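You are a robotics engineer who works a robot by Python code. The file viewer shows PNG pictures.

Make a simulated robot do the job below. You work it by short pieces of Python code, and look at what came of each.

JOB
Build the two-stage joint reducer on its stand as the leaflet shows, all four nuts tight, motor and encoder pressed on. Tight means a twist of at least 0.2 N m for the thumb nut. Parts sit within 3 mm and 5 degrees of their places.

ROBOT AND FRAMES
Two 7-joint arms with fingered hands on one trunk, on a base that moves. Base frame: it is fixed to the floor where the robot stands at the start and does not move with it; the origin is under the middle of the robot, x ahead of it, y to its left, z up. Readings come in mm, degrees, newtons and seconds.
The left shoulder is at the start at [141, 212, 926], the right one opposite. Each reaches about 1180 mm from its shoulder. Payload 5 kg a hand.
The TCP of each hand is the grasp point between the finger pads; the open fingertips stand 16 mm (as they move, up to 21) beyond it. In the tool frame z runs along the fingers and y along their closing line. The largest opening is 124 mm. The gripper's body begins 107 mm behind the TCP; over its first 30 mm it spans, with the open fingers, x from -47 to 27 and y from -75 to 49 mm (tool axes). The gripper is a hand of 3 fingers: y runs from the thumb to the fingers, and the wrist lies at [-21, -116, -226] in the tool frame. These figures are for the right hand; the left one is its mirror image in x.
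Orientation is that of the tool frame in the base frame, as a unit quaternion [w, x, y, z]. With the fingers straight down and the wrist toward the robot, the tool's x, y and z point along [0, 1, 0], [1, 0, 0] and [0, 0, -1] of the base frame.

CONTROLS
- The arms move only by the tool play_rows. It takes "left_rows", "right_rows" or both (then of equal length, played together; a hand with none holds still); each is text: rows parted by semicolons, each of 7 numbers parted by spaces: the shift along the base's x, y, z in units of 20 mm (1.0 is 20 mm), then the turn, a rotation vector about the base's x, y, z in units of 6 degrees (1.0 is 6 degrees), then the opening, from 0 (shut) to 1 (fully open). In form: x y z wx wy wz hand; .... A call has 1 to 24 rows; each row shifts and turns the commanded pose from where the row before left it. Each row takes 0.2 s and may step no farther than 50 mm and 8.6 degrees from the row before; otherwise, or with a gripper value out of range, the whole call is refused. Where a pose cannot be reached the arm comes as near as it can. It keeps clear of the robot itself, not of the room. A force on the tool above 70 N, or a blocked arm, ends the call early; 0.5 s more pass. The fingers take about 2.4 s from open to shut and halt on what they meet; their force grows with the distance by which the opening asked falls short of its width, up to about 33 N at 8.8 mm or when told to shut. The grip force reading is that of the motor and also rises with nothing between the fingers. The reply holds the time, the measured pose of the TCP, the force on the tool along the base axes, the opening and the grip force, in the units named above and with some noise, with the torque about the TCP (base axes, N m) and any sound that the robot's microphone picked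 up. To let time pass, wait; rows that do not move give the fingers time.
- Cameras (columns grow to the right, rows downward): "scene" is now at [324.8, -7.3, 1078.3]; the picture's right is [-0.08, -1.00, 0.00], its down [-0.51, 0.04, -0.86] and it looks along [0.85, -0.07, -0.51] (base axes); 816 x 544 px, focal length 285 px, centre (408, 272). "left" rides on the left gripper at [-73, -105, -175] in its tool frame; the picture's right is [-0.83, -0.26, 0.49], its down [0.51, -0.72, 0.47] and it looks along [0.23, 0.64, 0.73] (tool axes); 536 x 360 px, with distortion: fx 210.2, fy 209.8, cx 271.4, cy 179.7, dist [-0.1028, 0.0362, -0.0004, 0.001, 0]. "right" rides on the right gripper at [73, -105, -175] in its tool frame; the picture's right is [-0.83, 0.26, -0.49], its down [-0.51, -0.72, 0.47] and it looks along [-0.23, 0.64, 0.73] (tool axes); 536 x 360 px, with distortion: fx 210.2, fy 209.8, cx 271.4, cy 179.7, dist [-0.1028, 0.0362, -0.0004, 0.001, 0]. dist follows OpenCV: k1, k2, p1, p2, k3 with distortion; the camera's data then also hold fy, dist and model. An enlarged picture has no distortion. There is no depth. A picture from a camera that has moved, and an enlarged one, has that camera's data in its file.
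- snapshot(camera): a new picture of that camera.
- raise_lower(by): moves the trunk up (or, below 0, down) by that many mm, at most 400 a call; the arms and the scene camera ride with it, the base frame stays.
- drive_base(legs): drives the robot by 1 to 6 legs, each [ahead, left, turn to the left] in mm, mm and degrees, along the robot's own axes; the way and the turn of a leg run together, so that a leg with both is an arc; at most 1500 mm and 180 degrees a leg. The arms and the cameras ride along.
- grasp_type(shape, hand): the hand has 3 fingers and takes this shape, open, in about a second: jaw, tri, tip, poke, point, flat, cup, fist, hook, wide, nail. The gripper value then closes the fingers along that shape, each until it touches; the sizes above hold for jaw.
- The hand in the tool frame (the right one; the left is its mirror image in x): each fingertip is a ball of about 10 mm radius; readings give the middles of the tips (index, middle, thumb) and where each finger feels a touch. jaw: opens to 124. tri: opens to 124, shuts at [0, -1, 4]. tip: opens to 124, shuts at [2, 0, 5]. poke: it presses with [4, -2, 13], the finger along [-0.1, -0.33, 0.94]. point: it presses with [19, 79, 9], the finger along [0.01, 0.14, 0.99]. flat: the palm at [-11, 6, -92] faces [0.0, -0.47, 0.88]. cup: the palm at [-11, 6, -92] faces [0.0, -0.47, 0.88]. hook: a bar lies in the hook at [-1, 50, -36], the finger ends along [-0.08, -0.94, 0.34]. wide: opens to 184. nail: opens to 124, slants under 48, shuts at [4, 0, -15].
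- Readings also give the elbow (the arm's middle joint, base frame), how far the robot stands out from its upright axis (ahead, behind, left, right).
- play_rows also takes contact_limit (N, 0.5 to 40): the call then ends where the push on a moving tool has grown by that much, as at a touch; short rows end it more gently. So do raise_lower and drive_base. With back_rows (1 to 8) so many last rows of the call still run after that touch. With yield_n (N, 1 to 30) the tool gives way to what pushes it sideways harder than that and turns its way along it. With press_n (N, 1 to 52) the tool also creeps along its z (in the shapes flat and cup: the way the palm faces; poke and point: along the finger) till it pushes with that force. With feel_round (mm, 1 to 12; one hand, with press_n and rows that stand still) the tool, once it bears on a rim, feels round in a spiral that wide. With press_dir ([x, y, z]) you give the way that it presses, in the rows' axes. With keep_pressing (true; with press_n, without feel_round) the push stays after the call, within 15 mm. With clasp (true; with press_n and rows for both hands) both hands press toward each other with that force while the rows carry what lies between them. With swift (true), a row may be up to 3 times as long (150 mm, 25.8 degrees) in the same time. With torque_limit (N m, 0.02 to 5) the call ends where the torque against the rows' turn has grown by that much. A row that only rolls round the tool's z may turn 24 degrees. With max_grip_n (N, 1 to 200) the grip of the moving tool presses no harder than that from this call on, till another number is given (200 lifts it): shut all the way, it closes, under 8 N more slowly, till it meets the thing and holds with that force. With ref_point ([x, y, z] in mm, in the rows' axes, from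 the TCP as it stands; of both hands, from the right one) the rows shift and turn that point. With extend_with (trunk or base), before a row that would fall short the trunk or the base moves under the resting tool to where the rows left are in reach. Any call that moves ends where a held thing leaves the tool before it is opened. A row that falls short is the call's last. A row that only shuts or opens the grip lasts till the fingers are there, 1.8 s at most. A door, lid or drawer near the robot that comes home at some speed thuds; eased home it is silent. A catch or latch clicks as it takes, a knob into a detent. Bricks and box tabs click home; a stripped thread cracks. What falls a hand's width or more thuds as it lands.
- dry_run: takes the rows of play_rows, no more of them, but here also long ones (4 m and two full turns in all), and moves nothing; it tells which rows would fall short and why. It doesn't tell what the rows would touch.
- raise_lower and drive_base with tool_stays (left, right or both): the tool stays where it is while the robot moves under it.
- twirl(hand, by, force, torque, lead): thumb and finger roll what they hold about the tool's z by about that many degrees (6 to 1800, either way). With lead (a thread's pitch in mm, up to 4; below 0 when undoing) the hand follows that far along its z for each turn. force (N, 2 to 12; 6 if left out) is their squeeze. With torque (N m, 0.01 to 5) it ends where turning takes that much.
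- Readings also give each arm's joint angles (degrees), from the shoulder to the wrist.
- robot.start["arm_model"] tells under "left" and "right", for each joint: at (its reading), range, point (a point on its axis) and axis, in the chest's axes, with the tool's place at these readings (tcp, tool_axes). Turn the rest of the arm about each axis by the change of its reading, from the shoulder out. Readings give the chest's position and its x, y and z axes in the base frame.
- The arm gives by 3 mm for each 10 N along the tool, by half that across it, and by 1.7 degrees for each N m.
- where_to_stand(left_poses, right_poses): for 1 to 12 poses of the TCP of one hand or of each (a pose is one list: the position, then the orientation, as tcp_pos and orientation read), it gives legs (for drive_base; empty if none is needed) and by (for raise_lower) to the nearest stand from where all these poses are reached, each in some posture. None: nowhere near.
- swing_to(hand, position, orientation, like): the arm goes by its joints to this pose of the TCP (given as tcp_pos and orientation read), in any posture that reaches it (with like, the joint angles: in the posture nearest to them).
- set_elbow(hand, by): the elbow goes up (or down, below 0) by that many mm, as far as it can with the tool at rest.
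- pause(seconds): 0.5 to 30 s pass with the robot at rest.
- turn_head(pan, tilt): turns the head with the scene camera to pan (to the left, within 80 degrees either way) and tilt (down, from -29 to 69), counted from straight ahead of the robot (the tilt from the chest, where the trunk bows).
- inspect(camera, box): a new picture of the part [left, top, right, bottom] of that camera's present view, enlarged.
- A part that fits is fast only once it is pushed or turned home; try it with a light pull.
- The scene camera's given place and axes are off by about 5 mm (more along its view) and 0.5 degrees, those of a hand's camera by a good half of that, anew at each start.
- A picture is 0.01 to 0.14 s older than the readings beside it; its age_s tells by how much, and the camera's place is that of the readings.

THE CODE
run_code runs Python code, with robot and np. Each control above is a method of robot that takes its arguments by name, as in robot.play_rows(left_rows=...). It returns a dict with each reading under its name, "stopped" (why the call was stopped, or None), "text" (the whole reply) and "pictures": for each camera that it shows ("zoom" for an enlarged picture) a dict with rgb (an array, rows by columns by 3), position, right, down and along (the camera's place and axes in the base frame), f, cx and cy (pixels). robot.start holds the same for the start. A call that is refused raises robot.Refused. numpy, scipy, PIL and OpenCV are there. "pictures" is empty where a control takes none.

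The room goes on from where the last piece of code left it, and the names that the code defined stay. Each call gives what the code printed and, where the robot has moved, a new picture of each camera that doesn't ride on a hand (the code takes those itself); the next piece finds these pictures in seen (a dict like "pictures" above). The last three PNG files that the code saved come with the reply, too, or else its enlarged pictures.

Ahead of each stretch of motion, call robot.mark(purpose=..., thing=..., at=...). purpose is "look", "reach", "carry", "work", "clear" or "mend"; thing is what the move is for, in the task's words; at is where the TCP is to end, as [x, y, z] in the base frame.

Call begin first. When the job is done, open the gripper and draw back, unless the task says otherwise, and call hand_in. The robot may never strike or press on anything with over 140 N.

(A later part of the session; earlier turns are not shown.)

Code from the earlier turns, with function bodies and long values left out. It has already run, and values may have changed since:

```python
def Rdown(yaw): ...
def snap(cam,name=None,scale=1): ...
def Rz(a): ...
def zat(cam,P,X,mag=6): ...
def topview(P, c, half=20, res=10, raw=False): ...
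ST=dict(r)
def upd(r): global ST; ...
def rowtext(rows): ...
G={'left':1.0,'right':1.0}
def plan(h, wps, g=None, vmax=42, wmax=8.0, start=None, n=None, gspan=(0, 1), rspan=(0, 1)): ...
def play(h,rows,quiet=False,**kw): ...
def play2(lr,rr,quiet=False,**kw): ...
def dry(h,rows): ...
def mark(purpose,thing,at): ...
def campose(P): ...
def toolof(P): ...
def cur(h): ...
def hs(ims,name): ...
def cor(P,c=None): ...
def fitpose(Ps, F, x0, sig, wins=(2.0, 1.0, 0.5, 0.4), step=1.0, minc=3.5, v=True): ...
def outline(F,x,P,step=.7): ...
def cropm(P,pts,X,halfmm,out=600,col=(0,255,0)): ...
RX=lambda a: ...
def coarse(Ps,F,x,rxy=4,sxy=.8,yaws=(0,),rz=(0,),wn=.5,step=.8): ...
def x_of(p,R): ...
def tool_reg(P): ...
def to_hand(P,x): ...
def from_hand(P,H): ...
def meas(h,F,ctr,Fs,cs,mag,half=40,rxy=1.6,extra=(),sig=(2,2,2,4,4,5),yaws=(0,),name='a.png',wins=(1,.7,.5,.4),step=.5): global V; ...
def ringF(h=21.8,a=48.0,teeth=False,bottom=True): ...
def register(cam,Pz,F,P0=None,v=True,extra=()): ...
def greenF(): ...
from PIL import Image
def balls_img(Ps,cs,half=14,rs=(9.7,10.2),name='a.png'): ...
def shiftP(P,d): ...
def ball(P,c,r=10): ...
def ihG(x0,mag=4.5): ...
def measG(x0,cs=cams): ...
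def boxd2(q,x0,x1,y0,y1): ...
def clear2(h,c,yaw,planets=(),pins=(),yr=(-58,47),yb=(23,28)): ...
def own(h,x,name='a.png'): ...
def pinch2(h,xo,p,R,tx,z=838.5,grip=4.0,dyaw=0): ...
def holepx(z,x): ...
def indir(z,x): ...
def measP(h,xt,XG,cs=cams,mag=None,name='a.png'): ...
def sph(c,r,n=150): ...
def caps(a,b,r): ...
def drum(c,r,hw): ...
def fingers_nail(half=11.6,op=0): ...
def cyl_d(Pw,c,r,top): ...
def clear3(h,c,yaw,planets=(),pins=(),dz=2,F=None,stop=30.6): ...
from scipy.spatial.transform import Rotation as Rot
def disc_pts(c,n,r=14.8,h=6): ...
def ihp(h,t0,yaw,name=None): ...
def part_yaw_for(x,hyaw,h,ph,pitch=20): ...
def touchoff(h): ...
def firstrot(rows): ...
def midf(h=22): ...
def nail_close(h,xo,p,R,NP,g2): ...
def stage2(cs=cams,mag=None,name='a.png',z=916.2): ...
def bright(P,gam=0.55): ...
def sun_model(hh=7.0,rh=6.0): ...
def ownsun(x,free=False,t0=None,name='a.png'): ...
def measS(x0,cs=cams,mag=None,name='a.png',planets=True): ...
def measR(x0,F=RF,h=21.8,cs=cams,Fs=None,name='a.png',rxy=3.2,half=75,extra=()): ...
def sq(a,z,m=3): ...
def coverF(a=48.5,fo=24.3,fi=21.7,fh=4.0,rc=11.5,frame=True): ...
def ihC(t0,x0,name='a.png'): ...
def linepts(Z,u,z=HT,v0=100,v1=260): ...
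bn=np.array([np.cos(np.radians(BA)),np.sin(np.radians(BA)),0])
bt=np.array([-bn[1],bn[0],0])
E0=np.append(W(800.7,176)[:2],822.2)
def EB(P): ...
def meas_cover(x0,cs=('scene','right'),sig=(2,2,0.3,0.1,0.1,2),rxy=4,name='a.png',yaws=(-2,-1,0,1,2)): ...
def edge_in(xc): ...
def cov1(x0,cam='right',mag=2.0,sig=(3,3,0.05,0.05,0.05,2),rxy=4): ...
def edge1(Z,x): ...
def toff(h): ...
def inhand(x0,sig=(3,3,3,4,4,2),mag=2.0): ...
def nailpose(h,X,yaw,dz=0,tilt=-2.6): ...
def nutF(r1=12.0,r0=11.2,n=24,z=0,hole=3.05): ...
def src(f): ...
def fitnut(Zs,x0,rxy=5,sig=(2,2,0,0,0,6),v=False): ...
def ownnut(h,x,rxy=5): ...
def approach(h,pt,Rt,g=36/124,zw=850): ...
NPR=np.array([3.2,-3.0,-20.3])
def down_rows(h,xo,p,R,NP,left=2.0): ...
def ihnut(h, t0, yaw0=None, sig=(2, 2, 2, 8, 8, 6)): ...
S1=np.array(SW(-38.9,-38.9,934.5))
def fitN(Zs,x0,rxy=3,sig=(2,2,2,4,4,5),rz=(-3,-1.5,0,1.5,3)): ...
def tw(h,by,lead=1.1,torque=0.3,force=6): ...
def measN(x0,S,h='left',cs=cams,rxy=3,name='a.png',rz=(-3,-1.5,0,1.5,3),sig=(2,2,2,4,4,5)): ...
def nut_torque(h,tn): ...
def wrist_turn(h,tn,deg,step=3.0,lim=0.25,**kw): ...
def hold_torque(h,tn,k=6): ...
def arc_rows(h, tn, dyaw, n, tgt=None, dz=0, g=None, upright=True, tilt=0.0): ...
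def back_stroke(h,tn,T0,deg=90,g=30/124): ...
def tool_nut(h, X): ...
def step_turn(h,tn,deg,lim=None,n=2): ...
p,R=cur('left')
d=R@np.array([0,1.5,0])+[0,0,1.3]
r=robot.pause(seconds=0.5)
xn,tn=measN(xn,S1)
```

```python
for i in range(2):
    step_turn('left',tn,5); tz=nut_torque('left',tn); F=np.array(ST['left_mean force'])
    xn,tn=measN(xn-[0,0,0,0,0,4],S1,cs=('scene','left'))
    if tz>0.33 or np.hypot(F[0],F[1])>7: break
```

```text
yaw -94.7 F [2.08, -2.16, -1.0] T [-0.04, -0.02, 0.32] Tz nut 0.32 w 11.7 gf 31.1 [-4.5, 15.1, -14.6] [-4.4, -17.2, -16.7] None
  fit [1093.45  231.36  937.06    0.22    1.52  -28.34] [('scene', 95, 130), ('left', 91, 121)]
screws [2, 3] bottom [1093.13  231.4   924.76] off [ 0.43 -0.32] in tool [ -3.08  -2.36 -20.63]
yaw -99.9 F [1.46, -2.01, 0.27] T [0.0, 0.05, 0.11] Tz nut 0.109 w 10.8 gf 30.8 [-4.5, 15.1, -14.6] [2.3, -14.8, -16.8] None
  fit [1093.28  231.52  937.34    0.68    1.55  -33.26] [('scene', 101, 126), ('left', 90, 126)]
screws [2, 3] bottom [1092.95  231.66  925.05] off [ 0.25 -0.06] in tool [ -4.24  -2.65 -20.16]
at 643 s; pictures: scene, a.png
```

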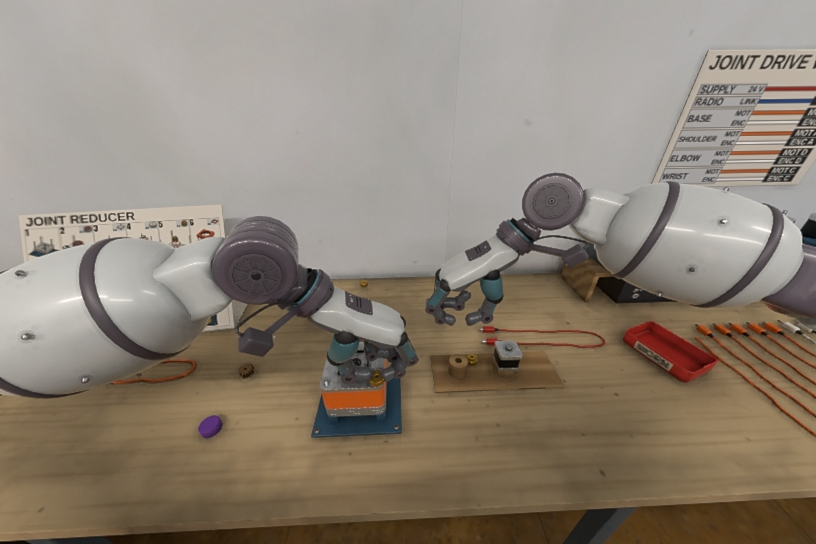

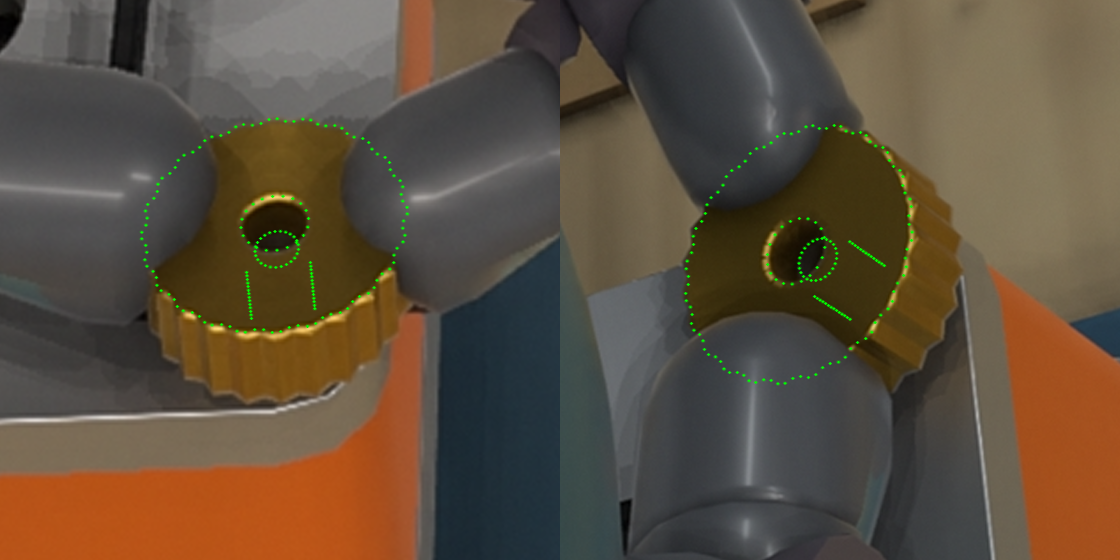

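```python
print([l for l in r['text'].split('\n') if 'sound' in l or 'crack' in l], [k for k in ST if 'sound' in k or 'hear' in k])
mark('clear','thumb nut',cur('left')[0]+[0,0,30])
rows=np.array([[0,0,0,0,0,0,34/124],[0,0,6/20,0,0,0,36/124],[0,0,14/20,0,0,0,36/124],[0,0,10/20,0,0,0,36/124]])
r=play('left',rows,max_grip_n=200,quiet=True)
xn1,tn=measN(xn,S1)
Ps=snap('scene'); Pr=snap('right')
MC=np.array([1088.1,-32.5,882.])
Zm=[zat('scene',Ps,MC-[0,0,15],6),zat('right',Pr,MC-[0,0,15],4)]
tv=[topview(Z,MC,half=40,res=8) for Z in Zm]; tv=[t if not isinstance(t,tuple) else t[0] for t in tv]
hs(tv,'b.png'); hs([cropm(Z,[],MC-[0,0,15],50,600) for Z in Zm],'c.png'); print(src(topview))
```

```text
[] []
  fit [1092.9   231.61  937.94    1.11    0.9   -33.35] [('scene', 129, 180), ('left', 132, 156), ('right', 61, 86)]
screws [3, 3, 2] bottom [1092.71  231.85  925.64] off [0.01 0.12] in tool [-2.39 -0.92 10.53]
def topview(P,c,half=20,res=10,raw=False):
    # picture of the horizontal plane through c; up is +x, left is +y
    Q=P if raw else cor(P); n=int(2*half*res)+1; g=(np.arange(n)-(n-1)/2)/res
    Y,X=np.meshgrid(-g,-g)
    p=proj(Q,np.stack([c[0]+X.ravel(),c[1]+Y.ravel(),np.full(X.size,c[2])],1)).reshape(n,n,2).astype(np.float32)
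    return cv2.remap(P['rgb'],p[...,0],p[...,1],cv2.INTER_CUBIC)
at 646 s; pictures: scene, a.png, b.png, c.png
```

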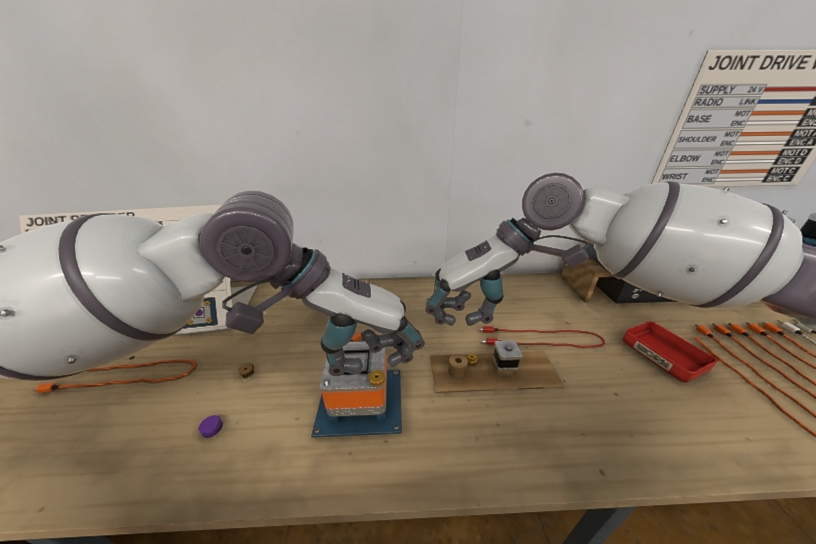

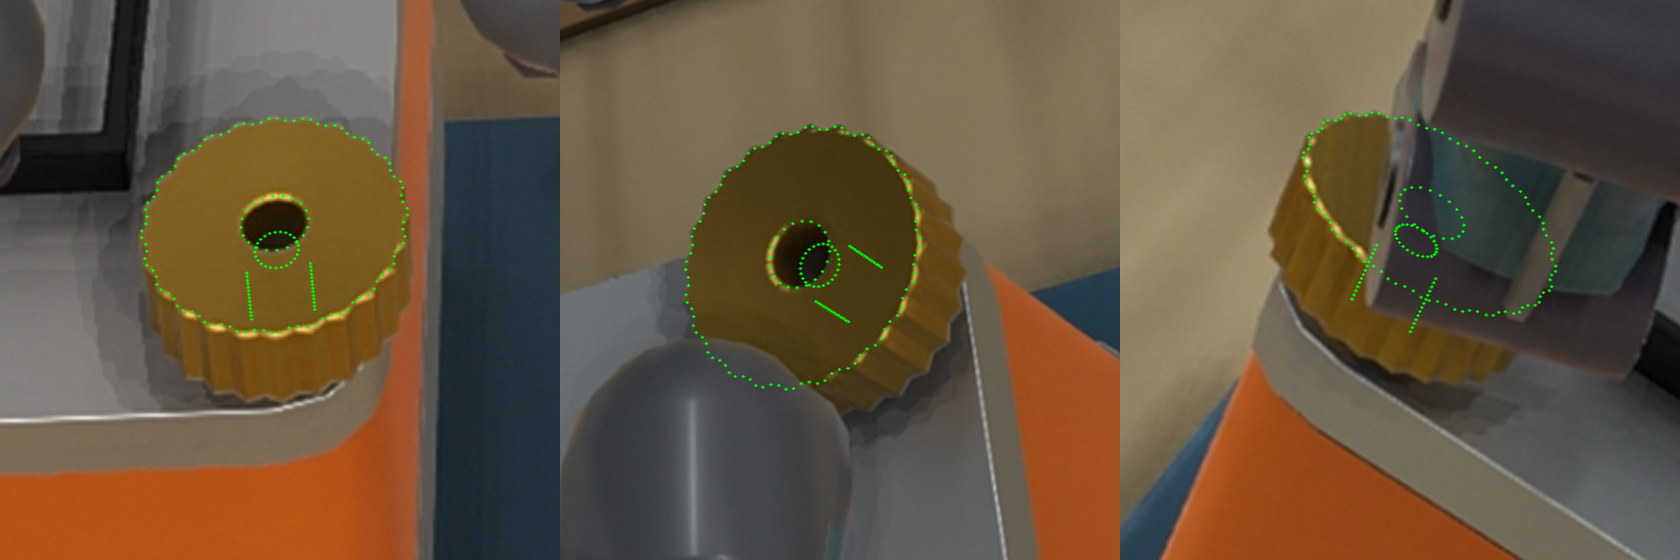

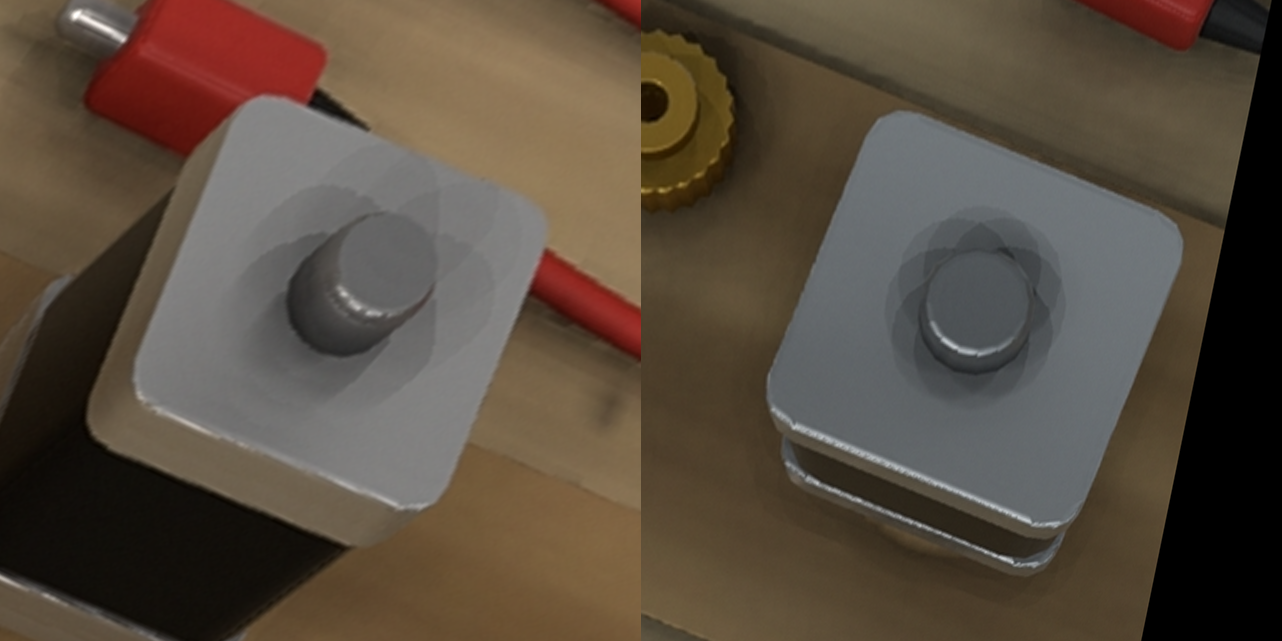

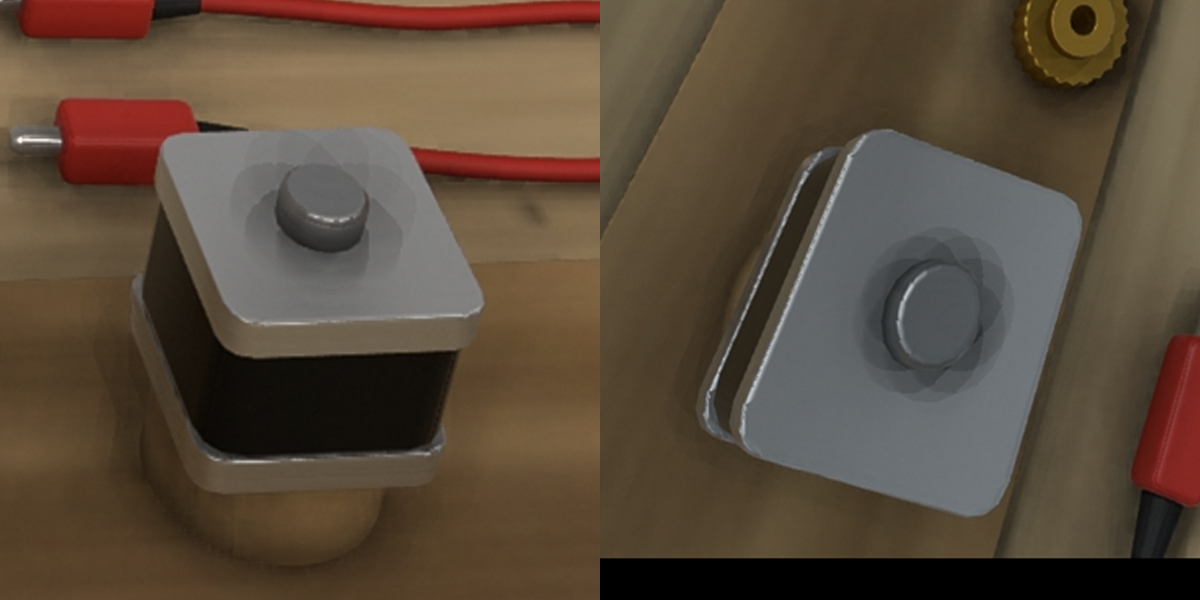

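```python
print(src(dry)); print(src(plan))
up=np.array([0,0,1.])
def EW(u,v,z): return np.r_[(E0+u*bn+v*bt)[:2],z]
def frame(y,z): y=y/np.linalg.norm(y); z=z/np.linalg.norm(z); return np.c_[np.cross(y,z),y,z]
def hand_pose(H,aR,aL,sw=0,el=0):
    ax=Rz(sw)@bt; fw=Rz(sw)@bn; uu=up.copy()
    Rr_=Rot.from_rotvec(fw*np.radians(el)).as_matrix(); ax=Rr_@ax; uu=Rr_@uu
    c=lambda a:np.cos(np.radians(a))*fw+np.sin(np.radians(a))*uu
    RR_=frame(c(aR),ax); RL_=frame(c(aL),-ax)
    return (H-RR_@np.array([3.5,-3,-8.3]),RR_),(H-RL_@np.array([-3.4,-2.6,-20.3]),RL_)
XN=np.array([1133.7,14.1,838.3]); 
Rp=Rdown(-22)@RX(-2.6); ppk=XN-Rp@NPR
def test(h,wps):
    rows=plan(h,wps,vmax=46)
    if len(rows)>24:
        k=int(np.ceil(len(rows)/24)); out=[]
        for i in range(0,len(rows),k):
            b=rows[i:i+k]; Rm=np.eye(3)
            for q in b: Rm=Rot.from_rotvec(np.radians(q[3:6]*6)).as_matrix()@Rm
            out.append([*b[:,:3].sum(0),*(np.degrees(Rot.from_matrix(Rm).as_rotvec())/6),b[-1,6]])
        rows=np.array(out)
    r=robot.dry_run(**{h+'_rows':rowtext(rows)})
    return r['text']
(pR_,RR_),(pL_,RL_)=hand_pose(EW(170,360,1020),40,-40)
print(test('right',[(ppk+[0,0,70],Rp),(ppk,Rp),(ppk+[0,0,90],Rp),(pR_,RR_)])[:700])
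print(test('left',[(pL_+80*bt,RL_),(pL_,RL_)])[:700])
```

```text
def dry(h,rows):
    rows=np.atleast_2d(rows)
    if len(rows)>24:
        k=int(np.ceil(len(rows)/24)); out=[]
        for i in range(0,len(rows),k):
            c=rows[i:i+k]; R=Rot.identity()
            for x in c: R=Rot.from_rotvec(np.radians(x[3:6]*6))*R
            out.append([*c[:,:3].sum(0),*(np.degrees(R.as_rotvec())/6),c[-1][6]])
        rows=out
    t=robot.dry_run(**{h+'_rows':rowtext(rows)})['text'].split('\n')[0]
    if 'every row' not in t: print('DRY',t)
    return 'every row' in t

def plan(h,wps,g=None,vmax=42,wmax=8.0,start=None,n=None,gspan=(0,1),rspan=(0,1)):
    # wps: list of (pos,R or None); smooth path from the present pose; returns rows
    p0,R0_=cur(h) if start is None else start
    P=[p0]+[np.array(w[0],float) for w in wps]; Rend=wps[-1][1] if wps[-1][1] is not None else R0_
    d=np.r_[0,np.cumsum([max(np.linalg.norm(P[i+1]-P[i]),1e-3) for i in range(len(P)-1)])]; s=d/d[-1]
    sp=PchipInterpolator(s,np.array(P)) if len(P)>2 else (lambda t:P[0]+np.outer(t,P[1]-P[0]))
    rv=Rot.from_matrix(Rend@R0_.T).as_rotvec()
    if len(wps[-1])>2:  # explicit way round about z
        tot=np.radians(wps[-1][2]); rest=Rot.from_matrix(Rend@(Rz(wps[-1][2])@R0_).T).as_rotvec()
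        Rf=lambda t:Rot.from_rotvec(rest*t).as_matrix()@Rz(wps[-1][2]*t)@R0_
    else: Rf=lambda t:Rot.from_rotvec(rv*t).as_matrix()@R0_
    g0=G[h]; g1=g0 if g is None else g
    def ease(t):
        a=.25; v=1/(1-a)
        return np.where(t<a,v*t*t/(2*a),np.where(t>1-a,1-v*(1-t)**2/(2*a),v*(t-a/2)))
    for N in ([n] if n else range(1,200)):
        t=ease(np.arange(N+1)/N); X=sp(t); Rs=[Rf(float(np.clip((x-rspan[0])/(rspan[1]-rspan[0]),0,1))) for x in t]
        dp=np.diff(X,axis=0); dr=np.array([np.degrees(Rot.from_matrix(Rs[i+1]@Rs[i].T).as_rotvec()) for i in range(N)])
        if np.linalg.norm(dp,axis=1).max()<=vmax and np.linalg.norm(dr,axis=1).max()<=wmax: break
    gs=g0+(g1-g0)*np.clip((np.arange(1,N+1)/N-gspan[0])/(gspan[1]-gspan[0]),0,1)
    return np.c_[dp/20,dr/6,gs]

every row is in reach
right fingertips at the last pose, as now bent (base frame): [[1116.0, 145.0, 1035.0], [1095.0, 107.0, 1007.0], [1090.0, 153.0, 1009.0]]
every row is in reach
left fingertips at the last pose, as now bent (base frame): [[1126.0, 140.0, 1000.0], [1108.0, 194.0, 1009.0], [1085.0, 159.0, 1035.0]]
at 646 s; pictures: scene
```

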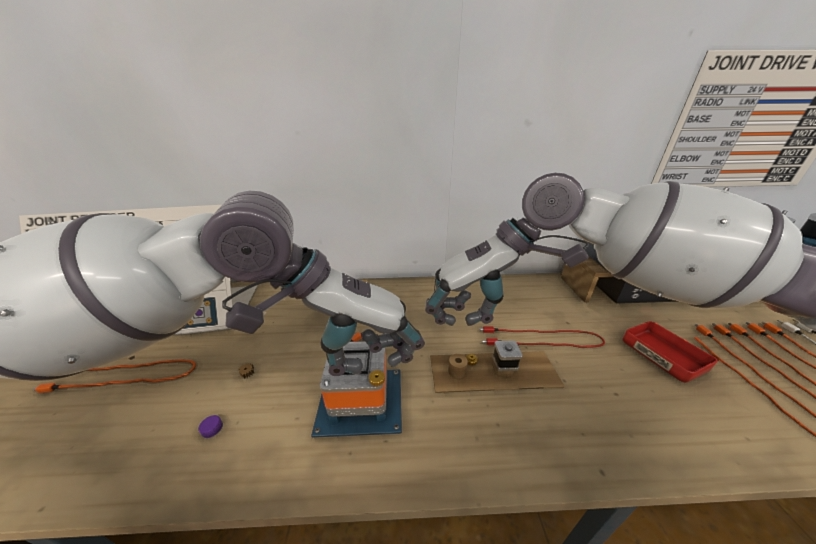

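```python
HO=EW(170,360,1020)
(pR_,RR_),(pL_,RL_)=hand_pose(HO,40,-40)
p,R=cur('left'); p2,R2=cur('right')
lr=plan('left',[(p+[5,15,50],None),(pL_+70*bt,RL_)],vmax=36,rspan=(0.15,1),g=36/124)
hov=ppk+[0,0,78]
rr=plan('right',[(np.r_[hov[:2],922],Rp),(hov,Rp)],n=max(len(lr),15),g=36/124,rspan=(0,0.68),gspan=(0,0.4))
print(len(lr),len(rr),np.abs(rr[:,3:6]).max()*6)
if len(rr)<22: rr=plan('right',[(np.r_[hov[:2],922],Rp),(hov,Rp)],n=22,g=36/124,rspan=(0,0.72),gspan=(0,0.4))
print(np.linalg.norm(rr[:,3:6],axis=1).max()*6)
lr=plan('left',[(p+[5,15,50],None),(pL_+70*bt,RL_)],n=22,rspan=(0.15,1),g=36/124)
print(np.linalg.norm(lr[:,3:6],axis=1).max()*6)
print(np.round(np.c_[np.cumsum(lr[:,:3],0)*20+p,np.cumsum(rr[:,:3],0)*20+p2,np.cumsum(rr[:,5])*6]))
print(robot.dry_run(left_rows=rowtext(lr),right_rows=rowtext(rr))['text'][:600])
```

```text
27 27 6.39130245051904
6.391307745454798
9.817286217757818
Traceback (most recent call last):
  File "code295", line 12, in <module>
    print(np.round(np.c_[np.cumsum(lr[:,:3],0)*20+p,np.cumsum(rr[:,:3],0)*20+p2,np.cumsum(rr[:,5])*6]))
                   ~~~~~^^^^^^^^^^^^^^^^^^^^^^^^^^^^^^^^^^^^^^^^^^^^^^^^^^^^^^^^^^^^^^^^^^^^^^^^^^^^^
ValueError: all the input array dimensions except for the concatenation axis must match exactly, but along dimension 0, the array at index 0 has size 22 and the array at index 1 has size 27
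at 646 s; pictures: none, as the robot has not moved
```

```python
lr=plan('left',[(p+[8,22,50],None),(pL_+70*bt,RL_)],n=24,rspan=(0.06,1),g=36/124)
rr=plan('right',[(np.r_[hov[:2],922],Rp),(hov,Rp)],n=24,g=36/124,rspan=(0,0.66),gspan=(0,0.4))
print(np.linalg.norm(lr[:,3:6],axis=1).max()*6,np.linalg.norm(rr[:,3:6],axis=1).max()*6)
def track(h,rows):
    p,R=cur(h); out=[]
    for q in rows:
        p=p+q[:3]*20; R=Rot.from_rotvec(np.radians(q[3:6]*6)).as_matrix()@R; out.append((p.copy(),R.copy()))
    return out
def handpts(h):
    # rough outline of the hand in the nail shape, tool frame
    m=np.array([1 if h=='right' else -1,1,1])
    P=[[x,y,z] for x in (-13,17) for (y,z) in ((0,-7),(35,-7),(62,-25),(70,-55),(-35,-7),(-68,-6),(-75,-40))]
    P+=[[x,y,z] for x in (-37,-5) for (y,z) in ((-10,-45),(10,-27),(50,-27),(65,-60))]
    P+=[[x,y,z] for x in (-47,27) for y in (-75,49) for z in (-107,-137)]
    P+=[[-21+55*a,-116+55*b,-226+55*c] for a,b,c in ((1,0,0),(-1,0,0),(0,1,0),(0,-1,0),(0,0,1),(0,0,-1))]
    P+=[[73+18*a,-105+18*b,-175+18*c] for a,b,c in ((1,0,0),(-1,0,0),(0,1,0),(0,-1,0),(0,0,1),(0,0,-1))]
    return np.array(P,float)*m
def lowest(h,rows):
    HP=handpts(h); return [int((HP@R.T+p)[:,2].min()) for p,R in track(h,rows)]
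print(lowest('left',lr)); print(lowest('right',rr),np.round(np.cumsum(rr[:,5])*6))
print(robot.dry_run(left_rows=rowtext(lr),right_rows=rowtext(rr))['text'][:600])
```

```text
8.137555508513806 7.408106704958966
[954, 956, 959, 963, 966, 969, 973, 977, 982, 986, 991, 987, 984, 980, 976, 972, 968, 964, 958, 953, 950, 947, 946, 945]
[942, 942, 942, 941, 941, 940, 939, 938, 936, 934, 932, 930, 928, 926, 923, 920, 917, 913, 909, 905, 902, 900, 899, 899] [ -1.  -2.  -6. -10. -15. -22. -30. -37. -44. -52. -59. -67. -74. -81. -88. -88. -88. -88. -88. -88. -88. -88. -88. -88.]
every row is in reach
left fingertips at the last pose, as now bent (base frame): [[1152.0, 205.0, 1000.0], [1134.0, 258.0, 1009.0], [1111.0, 224.0, 1035.0]]
right fingertips at the last pose, as now bent (base frame): [[1154.0, 7.0, 911.0], [1124.0, 0.0, 953.0], [1118.0, 20.0, 911.0]]
at 646 s; pictures: scene
```

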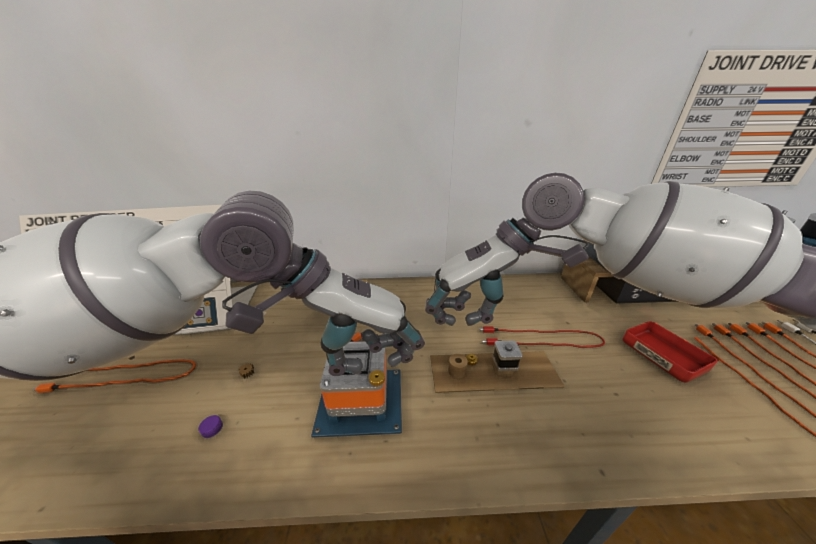

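```python
HO=EW(170,360,1035)
(pR_,RR_),(pL_,RL_)=hand_pose(HO,40,-40)
lr=plan('left',[(p+[8,22,55],None),(pL_+70*bt,RL_)],n=24,rspan=(0.06,1),g=36/124)
mark('mend','thumb nut',ppk)
if dry('left',lr):
    r=play2(lr,rr)
    HF2=[('circ',np.zeros(3),3.1),('circ',np.zeros(3),7.4)]+nutF(12.35,11.7,24,-4.0,0)
    def ownflip(h,x,rxy=4):
        P0=snap(h); z=zat(h,P0,x[:3],6); p,R=toolof(P0)
        F0_=[('circ',np.zeros(3),3.1),('circ',np.zeros(3),7.4),('circ',np.array([0,0,-4.]),12.05)]
        xo=coarse([z],F0_,np.array(x,float),rxy=rxy,sxy=0.6); xo=fitpose([z],F0_,xo,(2,2,0,0,0,0),v=False)
        xo=coarse([z],HF2,xo,rxy=0.3,sxy=0.3,yaws=np.arange(-7,8,1.0),wn=0.25,step=0.5)
        xo=fitpose([z],HF2,xo,(2,2,0,0,0,6),wins=(0.8,0.5,0.35),step=0.5)
        print('in tool',R.T@(xo[:3]-p)); return xo,p,R,cropm(z,outline(HF2,xo,z,1),xo[:3],26,500),P0
    xF,pF,RF_,i1,P0=ownflip('right',np.r_[XN,0,0,-5]); Image.fromarray(i1).save('a.png')
    Image.fromarray(zat('right',P0,XN+[-15,0,20],1.8)['rgb']).save('b.png')
```

```text
t 650.6 stop: None | pos [1124.3  199.2 1029.8] yaw -22.0 z [-0.374, -0.927, 0.001] F [0.2, 0.1, -0.2] T [-0.01, 0.0, 0.02] w 35.7 gf 0.0
   tips [[-3.7, 27.5, -14.4], [12.9, -5.2, -56.8], [-2.1, -29.4, -15.9]] joints [96.4, 64.2, -66.7, 135.5, 69.0, -30.3, 136.3]
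   > left joints allow a turn about the tool's z of: [360.0, -120.0]
   > right joints allow a turn about the tool's z of: [90.0, -240.0]
t 650.6 stop: None | pos [1135.6   10.2  896.6] yaw -22.0 z [0.038, -0.018, -0.999] F [-0.1, -0.1, 0.6] T [0.03, 0.02, -0.01] w 36.0 gf 0.0
   tips [[3.7, 28.0, -13.3], [-13.0, -4.0, -57.2], [3.4, -29.3, -17.5]] joints [112.2, 57.1, -79.4, 129.7, 47.7, -83.6, 74.6]
   > left joints allow a turn about the tool's z of: [360.0, -120.0]
   > right joints allow a turn about the tool's z of: [90.0, -240.0]
  fit [1133.01   15.28  838.3     0.      0.     -5.62] [('right', 247, 274)]
in tool [ 1.83 -7.39 58.47]
at 651 s; pictures: scene, a.png, b.png
```

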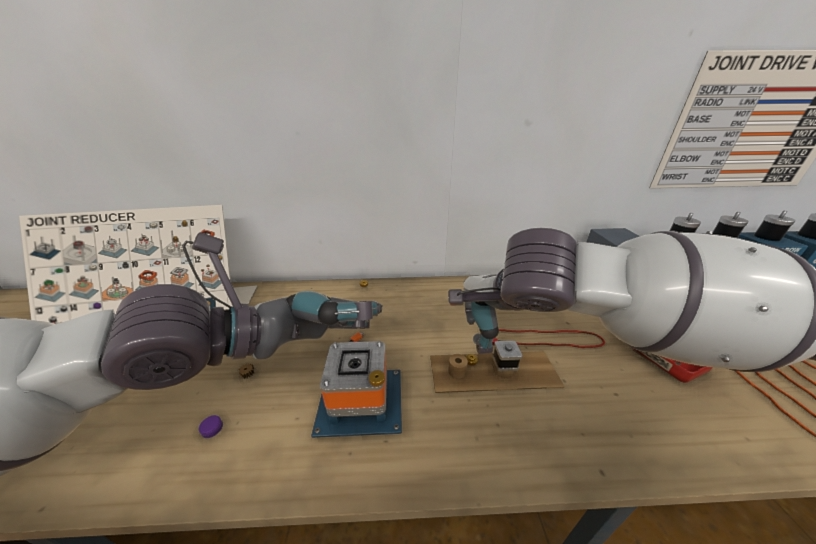

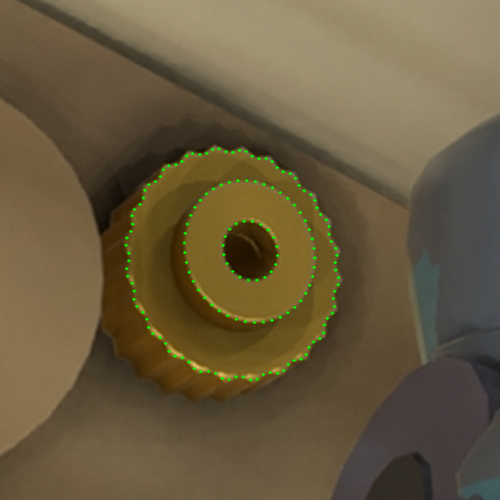

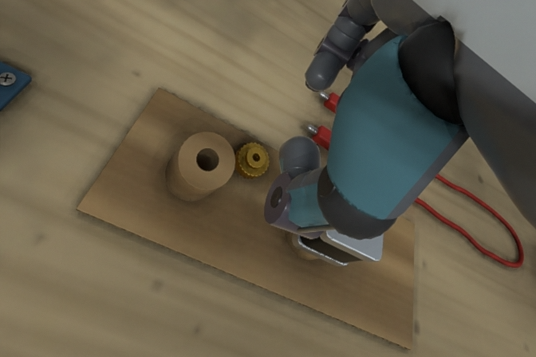

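```python
d=xF[:3]-RF_@NPR-pF; print(d)
rows=np.zeros((6,7)); rows[:,6]=G['right']; rows[0,:2]=d[:2]/20; rows[:,2]=(d[2]+22)*np.array([0.08,0.2,0.2,0.2,0.2,0.12])/20
r=play('right',rows,contact_limit=2.5)
xF,pF,RF_,i1,P0=ownflip('right',xF); Image.fromarray(i1).save('a.png')
Ps=snap('scene'); Image.fromarray(zat('scene',Ps,XN+[-15,-10,20],6)['rgb']).save('b.png')
Image.fromarray(zat('right',P0,XN+[-15,0,20],1.8)['rgb']).save('c.png')
```

```text
[ -1.41  -0.91 -78.88]
t 653.3 stop: None | pos [1132.5    8.1  840. ] yaw -22.0 z [0.038, -0.018, -0.999] F [0.1, 0.0, -0.5] T [-0.01, -0.01, 0.0] w 36.0 gf 0.1
   tips [[3.7, 28.0, -13.3], [-13.0, -4.0, -57.2], [3.4, -29.3, -17.5]] joints [107.7, 57.4, -82.4, 129.1, 41.4, -80.1, 76.3]
   > right joints allow a turn about the tool's z of: [90.0, -240.0]
  fit [1132.17   15.48  838.3     0.      0.     -5.3 ] [('right', 205, 222)]
in tool [ 4.18 -3.89  0.7 ]
at 653 s; pictures: scene, a.png, b.png, c.png
```

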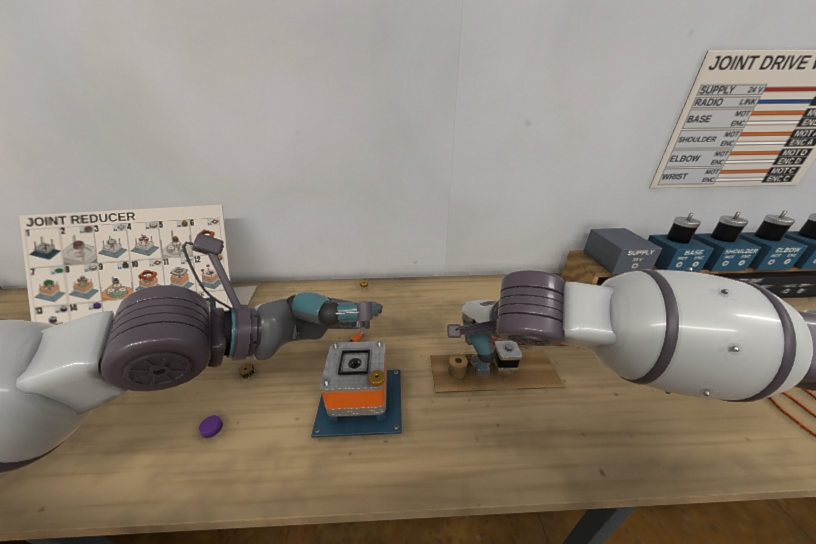

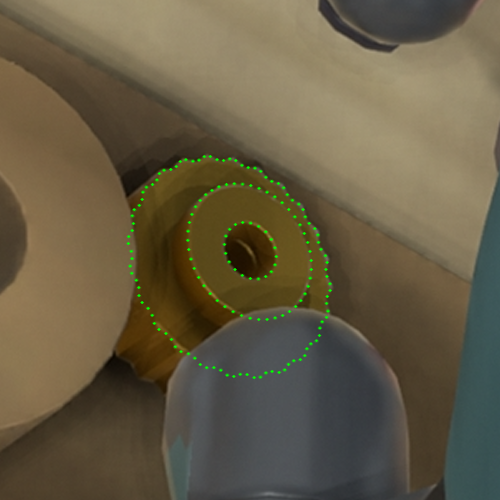

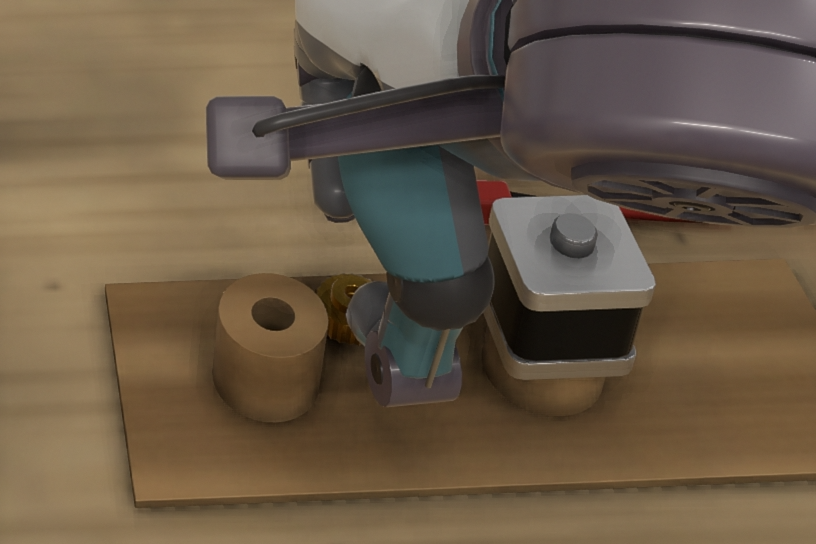

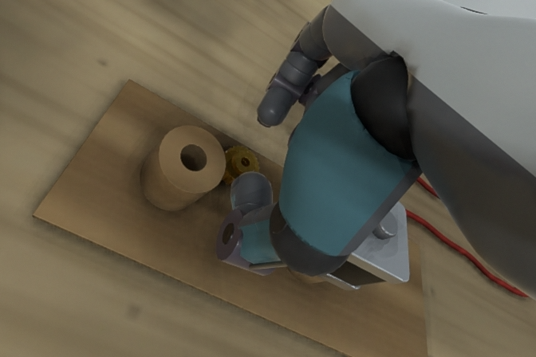

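```python
NPR=np.array([3.6,-3.0,-20.5])
r=play('right',down_rows('right',xF,pF,RF_,NPR,2.0),contact_limit=2.5)
xF,pF,RF_,i1,P0=ownflip('right',xF)
print(RF_.T@(xF[:3]-pF)-NPR)
Ps=snap('scene'); Image.fromarray(zat('scene',Ps,XN+[-15,-10,20],6)['rgb']).save('b.png'); Image.fromarray(i1).save('a.png')
```

```text
right [  0.25   0.52 -19.22]
t 654.5 stop: None | pos [1133.6   10.4  822.2] yaw -22.0 z [0.038, -0.018, -0.999] F [-0.2, 1.1, 0.1] T [0.0, 0.0, 0.02] w 36.0 gf 0.0
   tips [[3.7, 28.0, -13.3], [-13.0, -4.0, -57.2], [3.4, -29.3, -17.5]] joints [106.6, 57.0, -84.0, 128.5, 39.2, -78.9, 77.4]
   > right joints allow a turn about the tool's z of: [90.0, -240.0]
  fit [1132.99   16.46  838.3     0.      0.     -5.08] [('right', 194, 235)]
in tool [  1.94  -2.12 -16.68]
[-1.66  0.88  3.82]
at 655 s; pictures: scene, b.png, a.png
```

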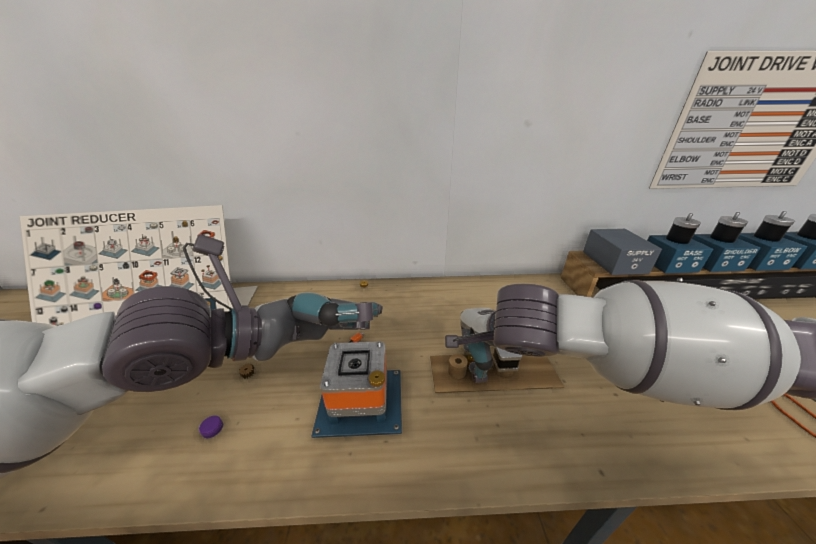

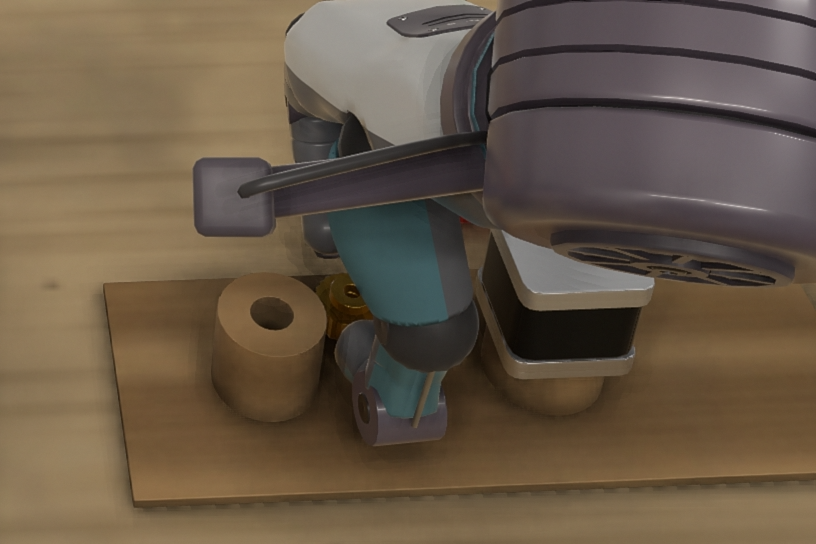

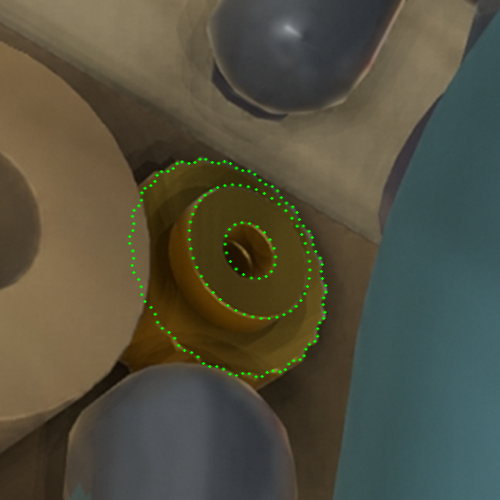

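```python
h='right'; g=G[h]; d=xF[:3]-RF_@NPR-pF
play(h,[[d[0]/20*0.7,d[1]/20*0.7,-0.1,0,0,0,g]],quiet=True)
play(h,[[0,0,-0.05,0,0,0,g],[0,0,0,0,0,0,g],[0,0,0,0,0,0,g]],press_n=3.5,quiet=True); touchoff(h); print(ST['right_tcp_pos'],ST['right_mean force'])
p,R=cur(h); xg=xF.copy(); xg[2]=(p+R@NPR)[2]
xF2,pF,RF_,i1,P0=ownflip('right',xg); Image.fromarray(i1).save('a.png')
```

```text
touch-tip idx None thumb [ 0.6  0.2 10.5] gf 0.1 w 35.9 tips [  3.7  28.  -13.3] [  3.4 -29.3 -17.5]
[1134.3, 9.0, 817.8] [-0.62, 0.13, 4.07]
  fit [1133.05   13.94  838.27    0.      0.     -5.11] [('right', 189, 237)]
in tool [  3.66  -2.86 -20.49]
at 656 s; pictures: scene, a.png
```

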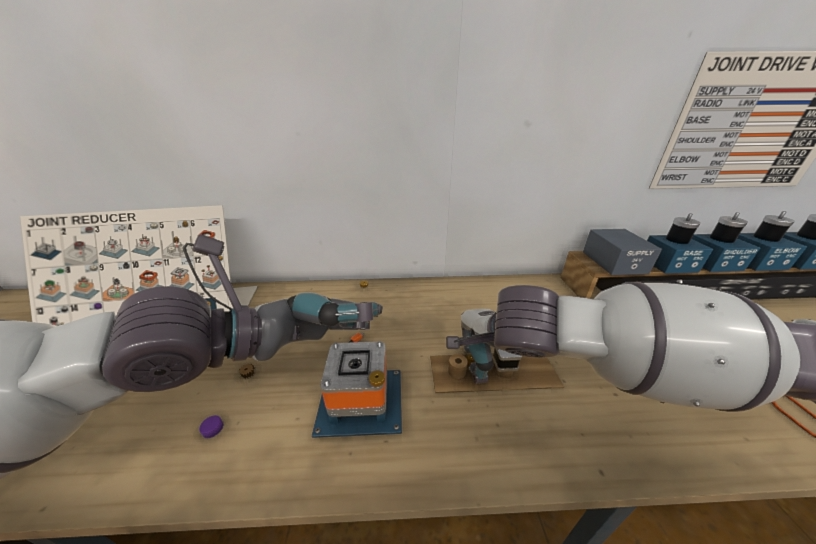

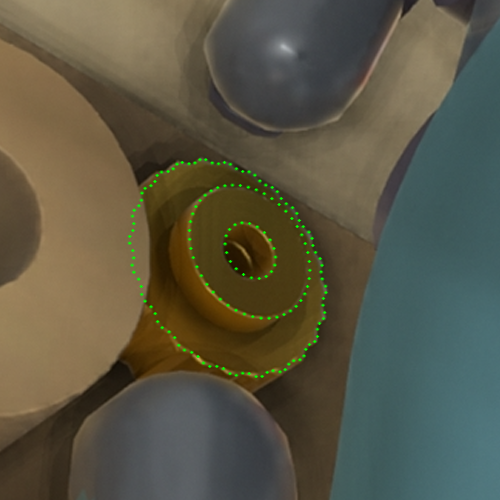

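```python
g2=17.5/124
r=play(h,[[0,0,0,0,0,0,g2]]*3,press_n=3.5,max_grip_n=12,quiet=True); touchoff(h)
xF2,pF,RF_,i1,P0=ownflip('right',xF2)
t=ST.get('right_touch')
if t and t[0] is not None and t[2] is not None:
    mark('carry','thumb nut',pR_)
    r=play(h,np.array([[0,0,z/20,0,0,0,g2] for z in (3,7,8)]),max_grip_n=200); touchoff(h)
    def ihflip(t0):
        P0=snap('right'); p,R=toolof(P0); X=p+R@np.array(t0); z=zat('right',P0,X,6)
        # work in a frame that rides with the tool
        R0=Rdown(0)@RX(-2.6); D=R0@R.T; Q=dict(cor(z)); Z2=dict(z)
        return X,z,p,R
    p,R=cur(h); xg=xF2.copy(); xg[:3]=p+R@NPR
    xF3,pF,RF_,i2,P0=ownflip('right',xg); hs([i1,i2],'a.png')
```

```text
touch-tip idx [-1.1 -6.8  1.5] thumb [1.2 7.1 4.3] gf 12.0 w 22.2 tips [  5.2  18.9 -14.8] [  2.1 -20.8 -18.2]
  fit [1134.99   13.28  838.27    0.      0.     -1.06] [('right', 162, 203)]
in tool [  3.85  -1.07 -20.73]
t 658.4 stop: None | pos [1134.2    9.5  835.8] yaw -22.0 z [0.039, -0.019, -0.999] F [-0.3, -0.3, -0.4] T [-0.03, 0.01, 0.0] w 18.5 gf 3.9
   tips [[5.2, 18.9, -14.8], [-12.6, -2.5, -70.9], [3.4, -21.1, -17.3]] joints [107.3, 57.4, -82.7, 128.9, 40.8, -79.7, 76.5]
   > right_touch: [[5.1, 12.0, -11.7], -, [3.0, -12.0, -13.8]]
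   > right joints allow a turn about the tool's z of: [90.0, -240.0]
touch-tip idx [-0.1 -6.9  3.1] thumb [-0.4  9.1  3.5] gf 3.9 w 18.5 tips [  5.2  18.9 -14.8] [  3.4 -21.1 -17.3]
  fit [1134.01   14.56  854.84    0.      0.     -3.45] [('right', 188, 225)]
in tool [  4.35  -1.94 -20.45]
at 658 s; pictures: scene, a.png
```

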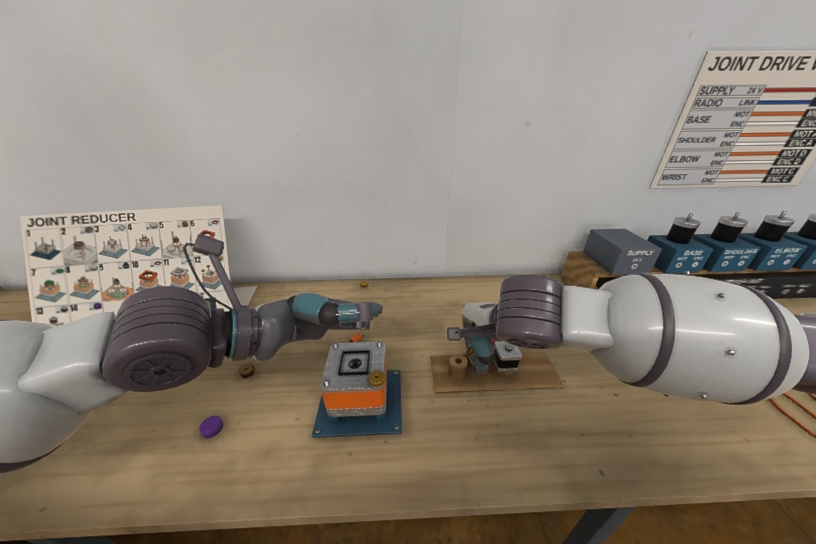

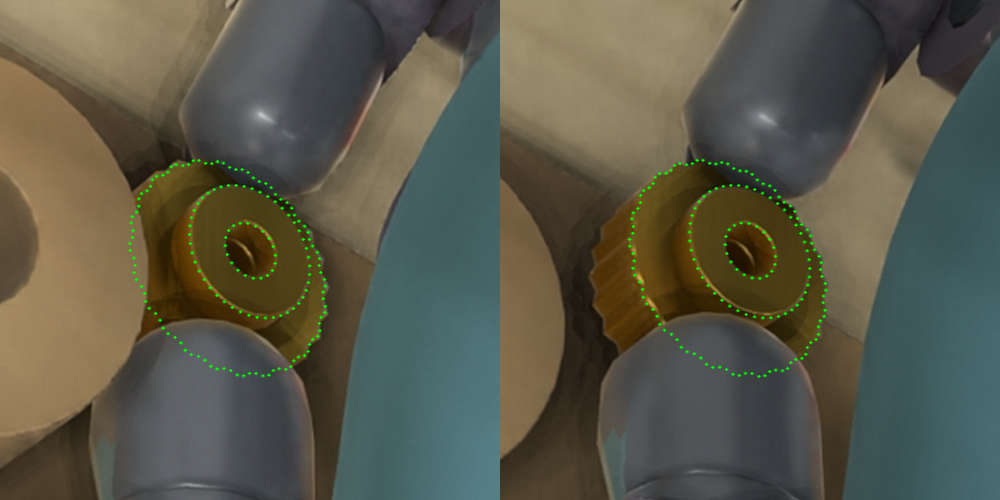

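```python
def flip_tool(t0=(4.3,-2,-20.4),sig=(2,2,2,6,6,6),img=None):
    # pose of the upturned nut in the right tool frame (origin at the hub's face), whatever way the hand points
    P0=snap('right'); p,R=toolof(P0); X=p+R@np.array(t0); z=zat('right',P0,X,6); Q=cor(z)
    R0=Rdown(0)@RX(-2.6); D=R0@R.T
    Z2={k:v for k,v in Q.items()}
    for k in ('right','down','along'): Z2[k]=D@Q[k]
    Z2['position']=D@(Q['position']-p)
    return Z2,R0
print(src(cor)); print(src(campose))
xa,pa,Ra,ia,_=ownflip('right',xF3)
r=robot.pause(seconds=3); upd(r); touchoff('right')
xb_,pb,Rb,ib,_=ownflip('right',xF3); hs([ia,ib],'a.png')
```

```text
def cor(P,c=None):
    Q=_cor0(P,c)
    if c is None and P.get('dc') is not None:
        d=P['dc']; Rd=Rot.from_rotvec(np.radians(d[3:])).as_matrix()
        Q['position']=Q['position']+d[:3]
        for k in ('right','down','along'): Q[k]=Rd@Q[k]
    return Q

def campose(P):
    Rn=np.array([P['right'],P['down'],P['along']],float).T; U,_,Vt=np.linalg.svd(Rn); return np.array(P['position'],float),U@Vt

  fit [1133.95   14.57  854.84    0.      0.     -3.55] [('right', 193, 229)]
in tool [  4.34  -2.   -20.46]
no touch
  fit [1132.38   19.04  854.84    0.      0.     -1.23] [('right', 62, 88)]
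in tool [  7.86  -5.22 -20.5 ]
at 661 s; pictures: scene, a.png
```

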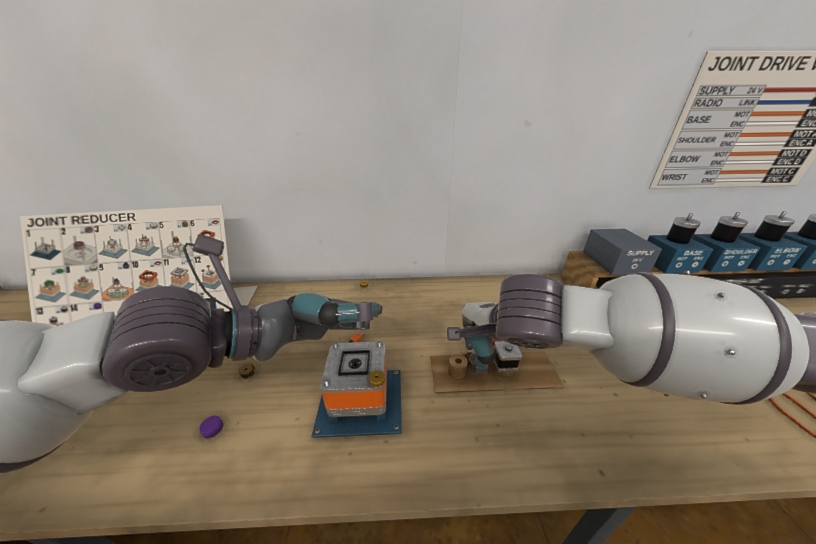

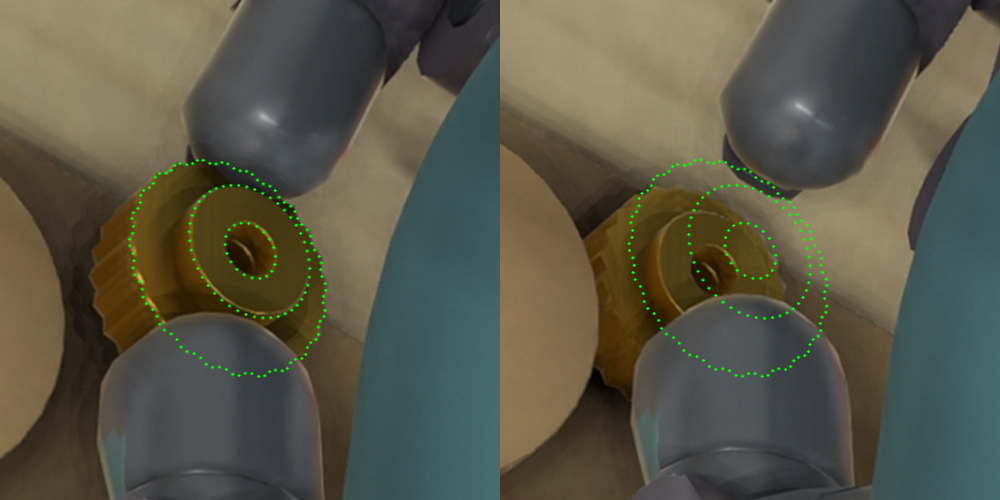

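```python
mark('mend','thumb nut',ppk)
xF,pF,RF_,i1,P0=ownflip('right',np.r_[1133.5,14.5,838.3,0,0,-3],rxy=7); Image.fromarray(i1).save('a.png'); print(EB(xF))
```

```text
fit [1137.68   13.24  838.3     0.      0.     -9.26] [('right', 163, 189)]
in tool [ 4.5   1.11 -3.65]
[254.17 239.91 838.3 ]
at 661 s; pictures: a.png
```

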